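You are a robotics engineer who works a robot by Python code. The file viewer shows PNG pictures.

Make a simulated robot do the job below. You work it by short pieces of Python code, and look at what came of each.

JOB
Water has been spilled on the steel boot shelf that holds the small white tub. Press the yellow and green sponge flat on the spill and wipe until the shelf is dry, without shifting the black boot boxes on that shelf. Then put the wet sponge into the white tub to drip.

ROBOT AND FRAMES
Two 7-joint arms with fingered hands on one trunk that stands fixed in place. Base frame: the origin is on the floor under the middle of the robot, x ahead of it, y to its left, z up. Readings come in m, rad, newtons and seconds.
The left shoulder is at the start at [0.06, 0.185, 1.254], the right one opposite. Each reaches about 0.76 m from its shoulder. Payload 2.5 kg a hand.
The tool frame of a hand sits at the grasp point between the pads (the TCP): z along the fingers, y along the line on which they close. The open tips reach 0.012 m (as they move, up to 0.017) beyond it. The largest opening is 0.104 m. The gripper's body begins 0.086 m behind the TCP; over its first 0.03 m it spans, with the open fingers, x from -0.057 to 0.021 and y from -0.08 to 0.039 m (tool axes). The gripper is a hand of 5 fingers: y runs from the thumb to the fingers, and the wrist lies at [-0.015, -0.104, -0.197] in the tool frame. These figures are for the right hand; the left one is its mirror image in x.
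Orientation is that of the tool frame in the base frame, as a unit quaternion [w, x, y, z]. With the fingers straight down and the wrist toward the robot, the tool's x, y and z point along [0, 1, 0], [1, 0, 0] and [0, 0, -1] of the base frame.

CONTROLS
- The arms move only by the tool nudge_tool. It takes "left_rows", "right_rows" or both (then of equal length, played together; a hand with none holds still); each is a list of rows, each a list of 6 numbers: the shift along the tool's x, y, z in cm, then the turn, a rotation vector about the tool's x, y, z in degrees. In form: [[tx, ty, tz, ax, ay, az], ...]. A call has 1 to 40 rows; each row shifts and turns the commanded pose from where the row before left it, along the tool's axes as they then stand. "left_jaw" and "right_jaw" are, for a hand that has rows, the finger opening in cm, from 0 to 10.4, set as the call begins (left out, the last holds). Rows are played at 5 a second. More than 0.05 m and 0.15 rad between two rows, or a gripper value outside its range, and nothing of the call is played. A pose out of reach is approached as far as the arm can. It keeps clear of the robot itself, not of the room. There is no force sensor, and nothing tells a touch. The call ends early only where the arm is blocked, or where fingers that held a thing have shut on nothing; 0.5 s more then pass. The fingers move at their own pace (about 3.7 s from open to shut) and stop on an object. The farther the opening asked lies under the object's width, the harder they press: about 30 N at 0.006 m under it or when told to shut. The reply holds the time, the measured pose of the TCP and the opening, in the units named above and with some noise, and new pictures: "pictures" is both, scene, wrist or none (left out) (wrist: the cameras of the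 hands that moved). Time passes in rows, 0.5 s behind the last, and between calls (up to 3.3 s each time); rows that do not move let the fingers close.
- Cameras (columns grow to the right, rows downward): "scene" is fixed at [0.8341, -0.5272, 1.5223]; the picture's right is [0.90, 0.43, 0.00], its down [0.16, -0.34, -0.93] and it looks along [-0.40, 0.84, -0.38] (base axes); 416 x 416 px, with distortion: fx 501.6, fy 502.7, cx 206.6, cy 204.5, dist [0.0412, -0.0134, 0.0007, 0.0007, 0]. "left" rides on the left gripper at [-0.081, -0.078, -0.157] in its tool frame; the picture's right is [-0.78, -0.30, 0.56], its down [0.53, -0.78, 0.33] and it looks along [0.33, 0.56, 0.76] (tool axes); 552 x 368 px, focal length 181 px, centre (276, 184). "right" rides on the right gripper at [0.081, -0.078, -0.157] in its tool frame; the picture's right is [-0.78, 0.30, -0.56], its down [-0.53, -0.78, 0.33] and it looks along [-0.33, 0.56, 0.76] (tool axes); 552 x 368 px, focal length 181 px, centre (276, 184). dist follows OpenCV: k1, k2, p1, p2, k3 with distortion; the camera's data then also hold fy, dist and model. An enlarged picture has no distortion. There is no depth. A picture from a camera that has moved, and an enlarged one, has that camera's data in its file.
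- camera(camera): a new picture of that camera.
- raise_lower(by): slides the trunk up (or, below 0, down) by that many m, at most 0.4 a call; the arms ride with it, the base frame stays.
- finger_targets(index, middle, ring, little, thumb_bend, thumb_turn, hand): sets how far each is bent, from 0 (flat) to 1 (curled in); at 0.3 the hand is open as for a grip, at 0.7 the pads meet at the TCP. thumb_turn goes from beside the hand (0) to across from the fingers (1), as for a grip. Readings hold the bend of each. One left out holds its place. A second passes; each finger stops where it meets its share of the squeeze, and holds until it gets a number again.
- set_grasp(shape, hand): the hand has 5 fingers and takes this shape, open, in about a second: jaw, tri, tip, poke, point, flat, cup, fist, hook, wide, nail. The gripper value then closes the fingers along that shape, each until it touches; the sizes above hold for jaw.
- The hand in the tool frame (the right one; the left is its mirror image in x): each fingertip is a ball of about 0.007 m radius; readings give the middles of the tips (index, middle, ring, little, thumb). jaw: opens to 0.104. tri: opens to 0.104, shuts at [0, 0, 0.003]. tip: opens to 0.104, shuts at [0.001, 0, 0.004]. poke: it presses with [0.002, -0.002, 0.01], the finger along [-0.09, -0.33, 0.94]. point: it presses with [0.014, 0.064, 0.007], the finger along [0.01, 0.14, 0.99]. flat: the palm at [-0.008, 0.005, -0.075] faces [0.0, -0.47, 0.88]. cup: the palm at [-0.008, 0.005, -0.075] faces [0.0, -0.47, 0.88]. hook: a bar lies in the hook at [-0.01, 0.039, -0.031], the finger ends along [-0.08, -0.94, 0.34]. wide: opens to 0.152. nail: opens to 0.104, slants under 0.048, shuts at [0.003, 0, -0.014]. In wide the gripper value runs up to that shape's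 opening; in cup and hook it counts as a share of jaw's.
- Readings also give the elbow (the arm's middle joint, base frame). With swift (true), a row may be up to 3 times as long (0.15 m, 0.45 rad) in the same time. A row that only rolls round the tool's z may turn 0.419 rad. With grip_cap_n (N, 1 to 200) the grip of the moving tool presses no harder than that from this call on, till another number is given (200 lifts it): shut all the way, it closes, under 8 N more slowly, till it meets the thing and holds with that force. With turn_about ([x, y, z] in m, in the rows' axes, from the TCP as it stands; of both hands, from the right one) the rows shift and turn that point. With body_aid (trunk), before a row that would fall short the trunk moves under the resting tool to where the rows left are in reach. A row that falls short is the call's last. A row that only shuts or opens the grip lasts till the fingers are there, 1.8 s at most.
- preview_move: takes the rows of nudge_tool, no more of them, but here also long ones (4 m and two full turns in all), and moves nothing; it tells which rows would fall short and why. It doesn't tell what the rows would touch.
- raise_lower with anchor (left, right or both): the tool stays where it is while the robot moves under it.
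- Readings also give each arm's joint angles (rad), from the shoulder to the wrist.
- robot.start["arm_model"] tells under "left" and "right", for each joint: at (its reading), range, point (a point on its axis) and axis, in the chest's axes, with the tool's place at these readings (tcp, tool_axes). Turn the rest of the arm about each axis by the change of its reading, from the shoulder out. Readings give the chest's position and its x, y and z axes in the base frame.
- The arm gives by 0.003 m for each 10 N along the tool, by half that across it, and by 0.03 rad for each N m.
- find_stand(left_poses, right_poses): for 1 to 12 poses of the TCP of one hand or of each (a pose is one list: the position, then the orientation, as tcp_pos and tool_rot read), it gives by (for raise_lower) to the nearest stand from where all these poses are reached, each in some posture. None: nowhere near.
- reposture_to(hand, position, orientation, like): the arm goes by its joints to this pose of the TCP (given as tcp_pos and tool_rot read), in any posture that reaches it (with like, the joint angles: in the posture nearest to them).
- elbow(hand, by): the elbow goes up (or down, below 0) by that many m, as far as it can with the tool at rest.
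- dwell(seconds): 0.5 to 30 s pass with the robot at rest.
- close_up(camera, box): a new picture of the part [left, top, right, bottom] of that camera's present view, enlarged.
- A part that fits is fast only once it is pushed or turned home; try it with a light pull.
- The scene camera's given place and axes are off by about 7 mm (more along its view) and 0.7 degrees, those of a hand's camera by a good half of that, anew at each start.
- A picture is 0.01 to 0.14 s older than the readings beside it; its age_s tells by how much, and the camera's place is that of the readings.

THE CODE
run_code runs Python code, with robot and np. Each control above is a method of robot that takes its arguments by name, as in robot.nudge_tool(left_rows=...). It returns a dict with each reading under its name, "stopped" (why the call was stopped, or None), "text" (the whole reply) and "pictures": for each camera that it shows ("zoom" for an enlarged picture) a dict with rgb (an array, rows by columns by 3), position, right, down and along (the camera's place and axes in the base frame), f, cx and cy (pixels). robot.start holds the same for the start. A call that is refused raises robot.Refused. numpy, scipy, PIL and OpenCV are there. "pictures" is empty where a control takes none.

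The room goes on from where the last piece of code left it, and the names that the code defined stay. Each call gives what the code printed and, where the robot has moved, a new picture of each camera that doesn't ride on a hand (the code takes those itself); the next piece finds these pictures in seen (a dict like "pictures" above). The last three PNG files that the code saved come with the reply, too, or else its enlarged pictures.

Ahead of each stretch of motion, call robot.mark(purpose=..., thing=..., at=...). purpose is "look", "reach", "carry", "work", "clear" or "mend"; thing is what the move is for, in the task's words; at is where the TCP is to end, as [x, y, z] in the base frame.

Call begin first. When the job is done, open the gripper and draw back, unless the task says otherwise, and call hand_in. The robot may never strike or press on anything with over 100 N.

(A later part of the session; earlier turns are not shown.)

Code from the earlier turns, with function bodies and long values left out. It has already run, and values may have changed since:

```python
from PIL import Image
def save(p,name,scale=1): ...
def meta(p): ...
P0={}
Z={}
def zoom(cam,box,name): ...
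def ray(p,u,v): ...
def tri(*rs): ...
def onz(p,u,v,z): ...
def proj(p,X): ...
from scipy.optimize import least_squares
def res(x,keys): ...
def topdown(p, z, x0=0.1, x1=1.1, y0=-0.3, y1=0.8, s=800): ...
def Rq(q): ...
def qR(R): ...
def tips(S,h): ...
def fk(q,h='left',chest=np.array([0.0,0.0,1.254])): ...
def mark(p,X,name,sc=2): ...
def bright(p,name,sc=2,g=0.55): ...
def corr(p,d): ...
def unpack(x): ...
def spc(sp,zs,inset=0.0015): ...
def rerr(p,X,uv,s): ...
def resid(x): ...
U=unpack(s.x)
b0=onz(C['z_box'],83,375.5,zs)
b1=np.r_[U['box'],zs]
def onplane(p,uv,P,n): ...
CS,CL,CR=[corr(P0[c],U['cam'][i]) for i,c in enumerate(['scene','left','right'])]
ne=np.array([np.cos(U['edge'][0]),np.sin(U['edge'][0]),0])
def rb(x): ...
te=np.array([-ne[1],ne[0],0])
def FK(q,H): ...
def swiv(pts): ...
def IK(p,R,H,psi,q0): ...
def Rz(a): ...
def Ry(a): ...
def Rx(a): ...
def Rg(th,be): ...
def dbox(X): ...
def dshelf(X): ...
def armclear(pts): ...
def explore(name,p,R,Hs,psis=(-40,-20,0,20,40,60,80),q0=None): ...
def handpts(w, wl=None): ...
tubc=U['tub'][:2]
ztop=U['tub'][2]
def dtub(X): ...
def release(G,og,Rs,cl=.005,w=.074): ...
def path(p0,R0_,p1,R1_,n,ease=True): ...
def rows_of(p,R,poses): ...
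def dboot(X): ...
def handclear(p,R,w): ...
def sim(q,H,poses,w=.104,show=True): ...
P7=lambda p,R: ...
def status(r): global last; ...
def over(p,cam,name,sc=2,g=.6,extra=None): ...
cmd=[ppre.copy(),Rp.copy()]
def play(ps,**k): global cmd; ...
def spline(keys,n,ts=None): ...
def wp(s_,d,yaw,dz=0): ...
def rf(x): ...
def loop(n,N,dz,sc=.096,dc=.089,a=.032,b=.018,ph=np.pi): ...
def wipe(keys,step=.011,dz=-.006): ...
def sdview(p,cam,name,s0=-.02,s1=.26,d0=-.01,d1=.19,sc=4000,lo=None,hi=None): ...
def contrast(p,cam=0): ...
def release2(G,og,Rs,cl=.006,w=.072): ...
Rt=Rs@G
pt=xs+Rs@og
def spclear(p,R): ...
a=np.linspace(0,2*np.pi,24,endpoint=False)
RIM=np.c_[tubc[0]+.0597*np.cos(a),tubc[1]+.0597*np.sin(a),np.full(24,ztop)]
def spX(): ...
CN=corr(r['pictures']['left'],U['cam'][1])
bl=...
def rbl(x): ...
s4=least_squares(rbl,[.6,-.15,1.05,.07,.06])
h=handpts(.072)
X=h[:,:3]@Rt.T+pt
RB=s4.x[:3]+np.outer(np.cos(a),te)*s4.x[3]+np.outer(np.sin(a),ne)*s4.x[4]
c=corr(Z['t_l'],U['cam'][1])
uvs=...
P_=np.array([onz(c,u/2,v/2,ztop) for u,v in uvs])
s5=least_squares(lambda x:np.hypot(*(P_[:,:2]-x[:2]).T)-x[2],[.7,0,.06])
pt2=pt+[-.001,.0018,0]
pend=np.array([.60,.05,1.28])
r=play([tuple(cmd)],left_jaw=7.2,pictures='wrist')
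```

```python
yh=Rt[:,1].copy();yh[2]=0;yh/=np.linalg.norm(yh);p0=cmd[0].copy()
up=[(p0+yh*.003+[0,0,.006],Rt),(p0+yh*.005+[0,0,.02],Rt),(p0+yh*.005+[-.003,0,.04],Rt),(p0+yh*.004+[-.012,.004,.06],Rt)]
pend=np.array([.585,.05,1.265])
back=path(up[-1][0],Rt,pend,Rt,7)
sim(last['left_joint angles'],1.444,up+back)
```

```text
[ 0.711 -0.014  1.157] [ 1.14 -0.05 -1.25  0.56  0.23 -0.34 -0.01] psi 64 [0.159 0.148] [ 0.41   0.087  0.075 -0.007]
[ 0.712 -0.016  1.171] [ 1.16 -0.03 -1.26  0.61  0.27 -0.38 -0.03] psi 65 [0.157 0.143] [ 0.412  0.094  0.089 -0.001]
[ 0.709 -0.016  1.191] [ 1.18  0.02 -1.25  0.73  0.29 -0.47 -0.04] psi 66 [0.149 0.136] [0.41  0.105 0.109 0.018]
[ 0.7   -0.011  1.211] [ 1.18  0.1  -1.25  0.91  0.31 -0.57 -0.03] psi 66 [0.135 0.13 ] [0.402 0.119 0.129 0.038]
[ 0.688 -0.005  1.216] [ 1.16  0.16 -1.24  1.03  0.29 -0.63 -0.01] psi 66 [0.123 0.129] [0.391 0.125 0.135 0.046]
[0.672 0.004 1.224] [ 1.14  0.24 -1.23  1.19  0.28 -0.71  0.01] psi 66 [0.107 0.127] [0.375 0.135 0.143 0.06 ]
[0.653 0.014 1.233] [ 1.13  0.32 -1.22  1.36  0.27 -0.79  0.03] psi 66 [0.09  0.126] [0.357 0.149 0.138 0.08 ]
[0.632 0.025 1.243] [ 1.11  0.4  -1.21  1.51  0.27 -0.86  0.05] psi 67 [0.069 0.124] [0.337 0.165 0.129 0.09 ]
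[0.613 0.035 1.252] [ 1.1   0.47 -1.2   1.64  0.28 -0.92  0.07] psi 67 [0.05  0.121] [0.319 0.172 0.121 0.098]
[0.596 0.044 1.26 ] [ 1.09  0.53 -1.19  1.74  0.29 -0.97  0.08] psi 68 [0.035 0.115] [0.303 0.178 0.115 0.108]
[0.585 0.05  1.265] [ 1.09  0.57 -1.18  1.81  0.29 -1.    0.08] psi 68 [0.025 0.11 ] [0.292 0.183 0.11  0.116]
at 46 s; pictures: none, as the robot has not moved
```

```python
up=[(p0+yh*.0015+[0,0,.007],Rt),(p0+yh*.003+[0,0,.021],Rt),(p0+yh*.003+[-.003,0,.04],Rt),(p0+yh*.003+[-.012,0,.06],Rt)]
print([round(handclear(*a,.073)[3],4) for a in up])
pend=np.array([.635,-.012,1.265]);back=path(up[-1][0],Rt,pend,Rt,6)
sim(last['left_joint angles'],1.444,back[-1:])
robot.mark(purpose='clear',thing='wet sponge in the white tub',at=[float(v) for v in pend])
r=play(up)
if r['stopped'] is None:r=play(back,left_jaw=10.4,pictures='wrist')
zoom('scene',[215,266,365,416],'e_tub');zoom('scene',[100,150,310,360],'e_sh')
over(Z['e_tub'],0,'a.png',extra=RIM,g=.8);over(Z['e_sh'],0,'b.png',extra=np.array([b0,b1]),g=1);save(r['pictures']['left'],'c.png',2)
```

```text
[np.float64(0.0059), np.float64(0.0103), np.float64(0.0235), np.float64(0.0407)]
[ 0.635 -0.012  1.265] [ 1.15  0.28 -1.18  1.44  0.27 -0.93  0.03] psi 64 [0.1   0.113] [0.371 0.191 0.113 0.106]
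t 47.1 stopped None tcp [ 0.7024 -0.0148  1.2112] w 0.073 H 1.4442 q [ 1.229  0.094 -1.346  0.878  0.333 -0.546  0.044] psi 72 elbow [0.3168, 0.1918, 1.3547] clr [0.136 0.122] [0.406 0.124 0.131 0.041] bend [0.43, 0.42, 0.42, 0.43, 0.41, 0.99]
 err mm [ 3.1 -0.8  0.1] deg [ 0.09 -0.06 -0.04]
t 48.6 stopped None tcp [ 0.6361 -0.0115  1.2662] w 0.0951 H 1.4442 q [ 1.229  0.302 -1.293  1.438  0.307 -0.908  0.115] psi 70 elbow [0.3122, 0.2473, 1.3616] clr [0.096 0.11 ] [0.371 0.191 0.111 0.105] bend [0.31, 0.3, 0.3, 0.33, 0.35, 0.97]
 err mm [1.1 0.5 1.2] deg [ 0.14 -0.06 -0.14]
e_tub (416, 416, 3) {'position': [0.8341, -0.5272, 1.5223], 'right': [0.9034, 0.4288, 0.0], 'down': [0.1627, -0.3429, -0.9252], 'along': [-0.3967, 0.8358, -0.3796], 'f': 1397.4, 'cx': -23.1, 'cy': -168.9, 'age_s': 0.095}
e_sh (416, 416, 3) {'position': [0.8341, -0.5272, 1.5223], 'right': [0.9034, 0.4288, 0.0], 'down': [0.1627, -0.3429, -0.9252], 'along': [-0.3967, 0.8358, -0.3796], 'f': 995.8, 'cx': 211.2, 'cy': 108.5, 'age_s': 0.091}
at 50 s; pictures: scene, a.png, b.png, c.png
```

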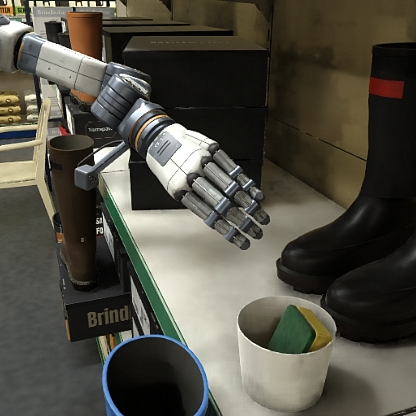

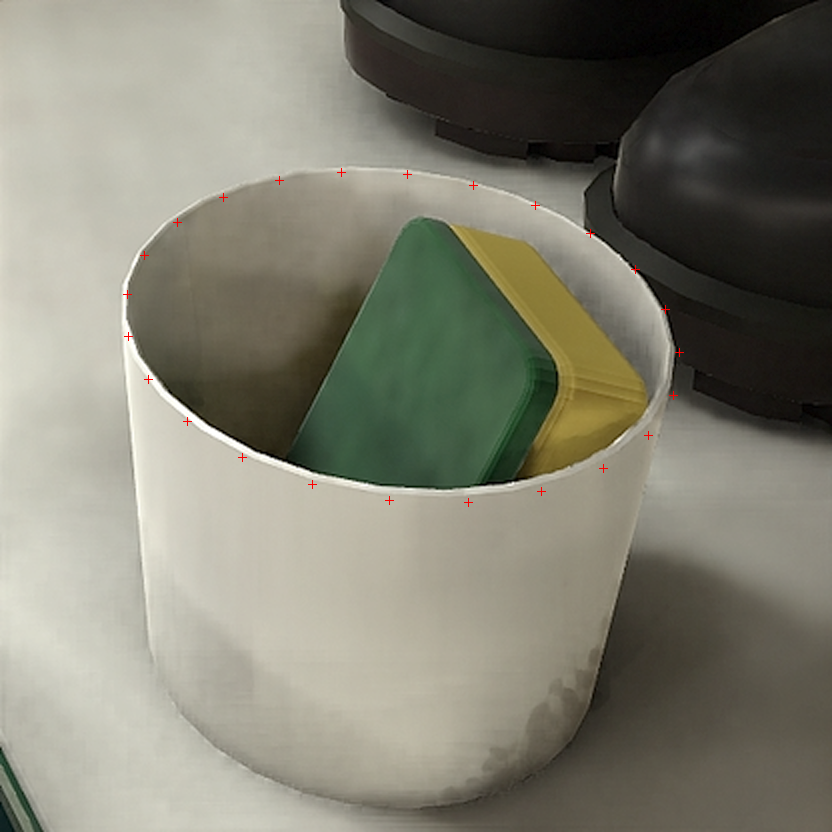

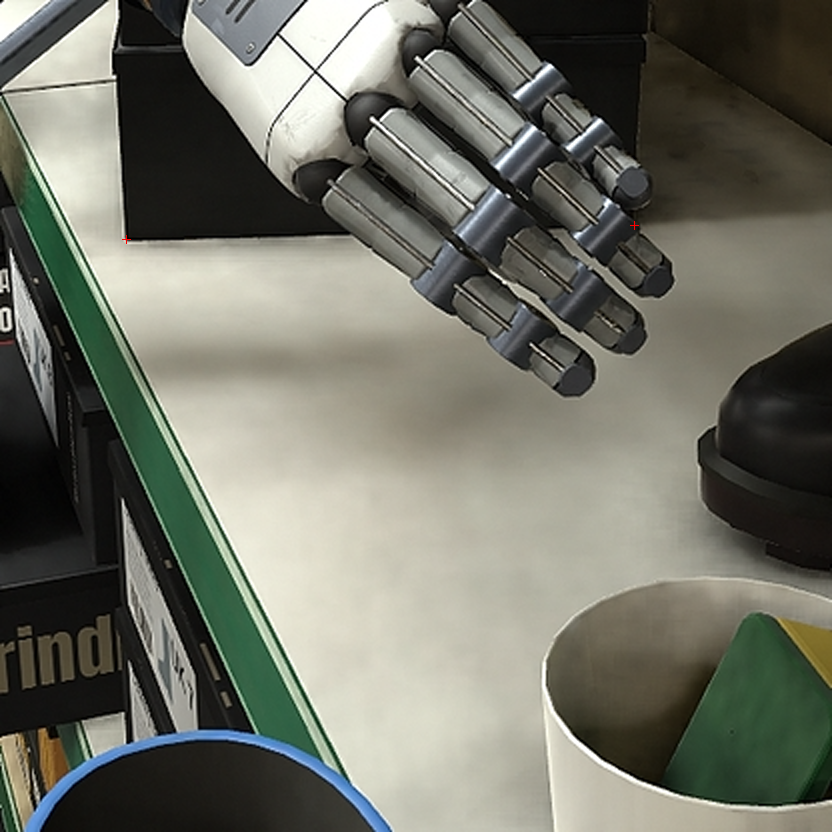

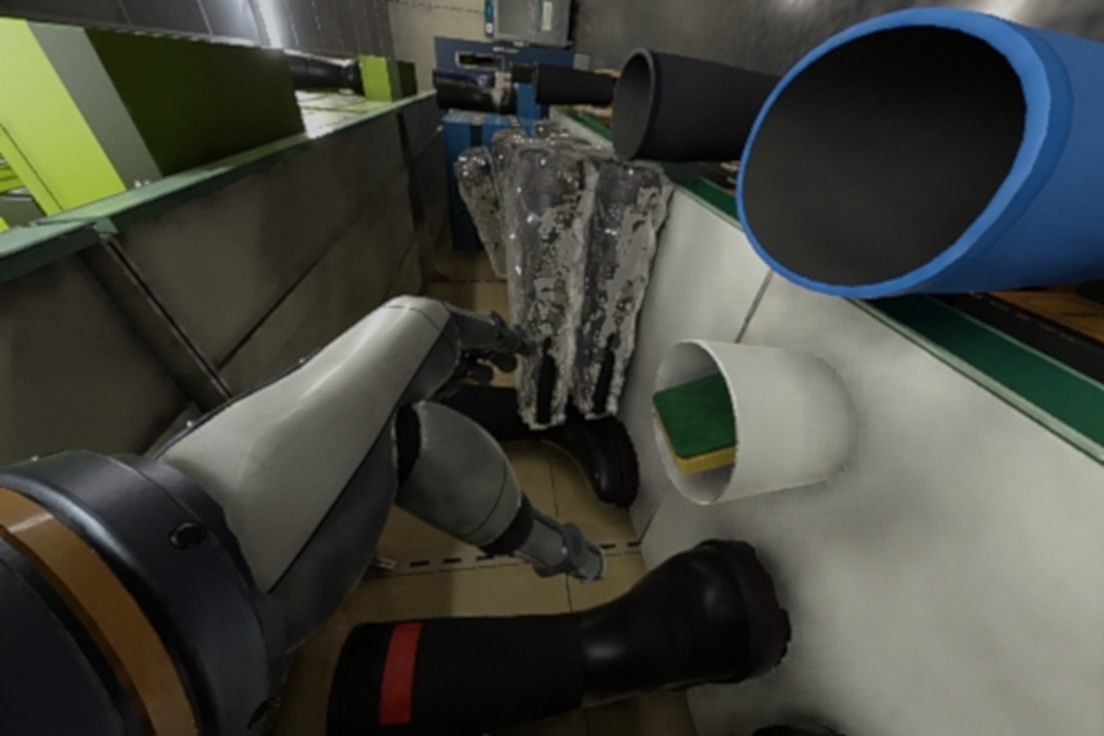

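```python
p=zoom('scene',[120,185,210,275],'f1');sdview(p,0,'a.png')
n=robot.camera(camera='scene')['pictures']['scene']
im=np.concatenate([P0['scene']['rgb'],n['rgb']],1);Image.fromarray((255*(im/255.)**.6).astype(np.uint8)).resize((1664,832),Image.LANCZOS).save('b.png')
```

```text
f1 (416, 416, 3) {'position': [0.8341, -0.5272, 1.5223], 'right': [0.9034, 0.4288, 0.0], 'down': [0.1627, -0.3429, -0.9252], 'along': [-0.3967, 0.8358, -0.3796], 'f': 2320.6, 'cx': 400.1, 'cy': 90.3, 'age_s': 0.098}
at 53 s; pictures: f1.png, a.png, b.png
```

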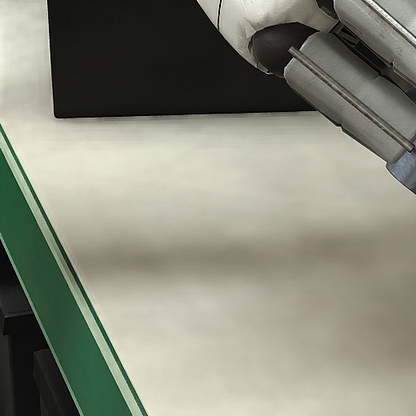

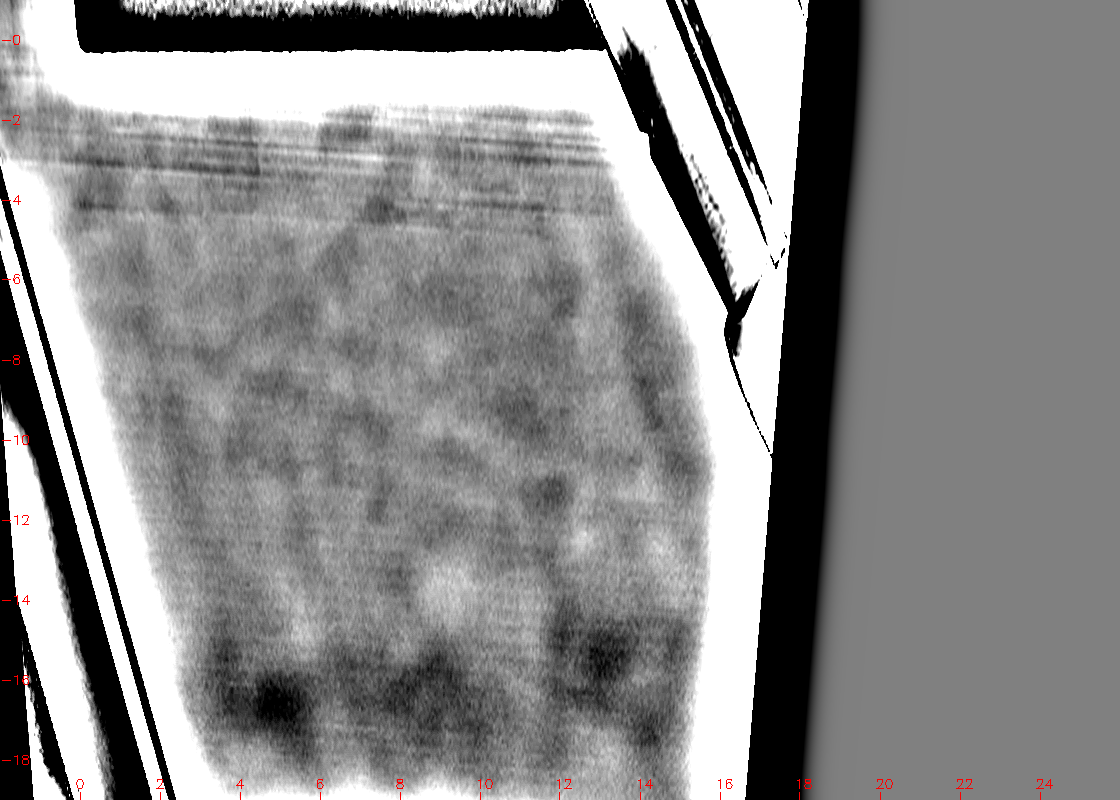

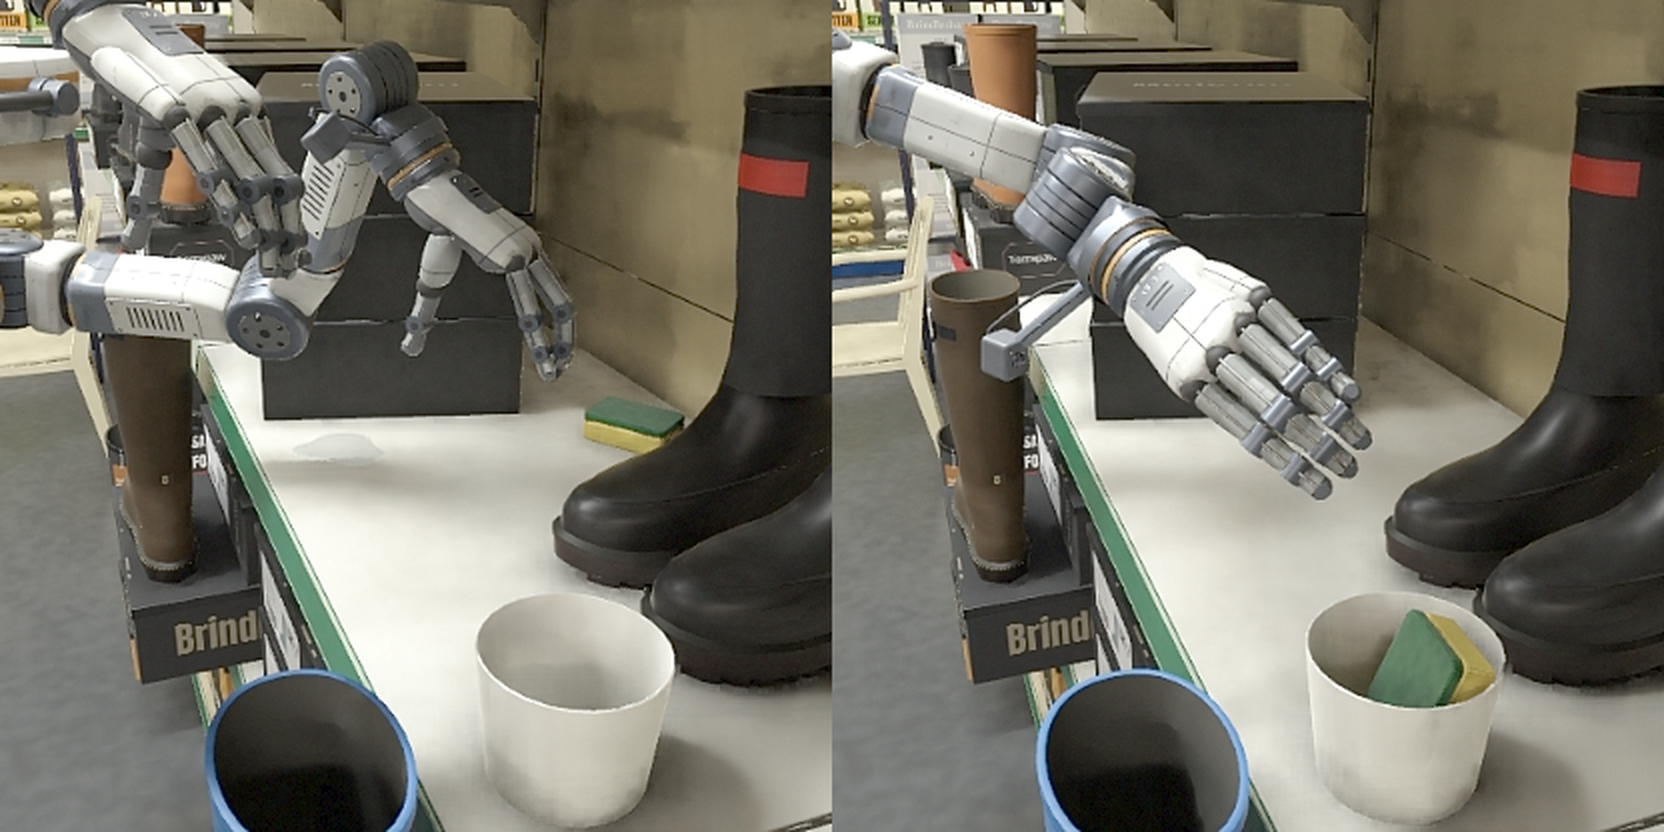

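Request:
hand_in()

```text
Handed in.
```

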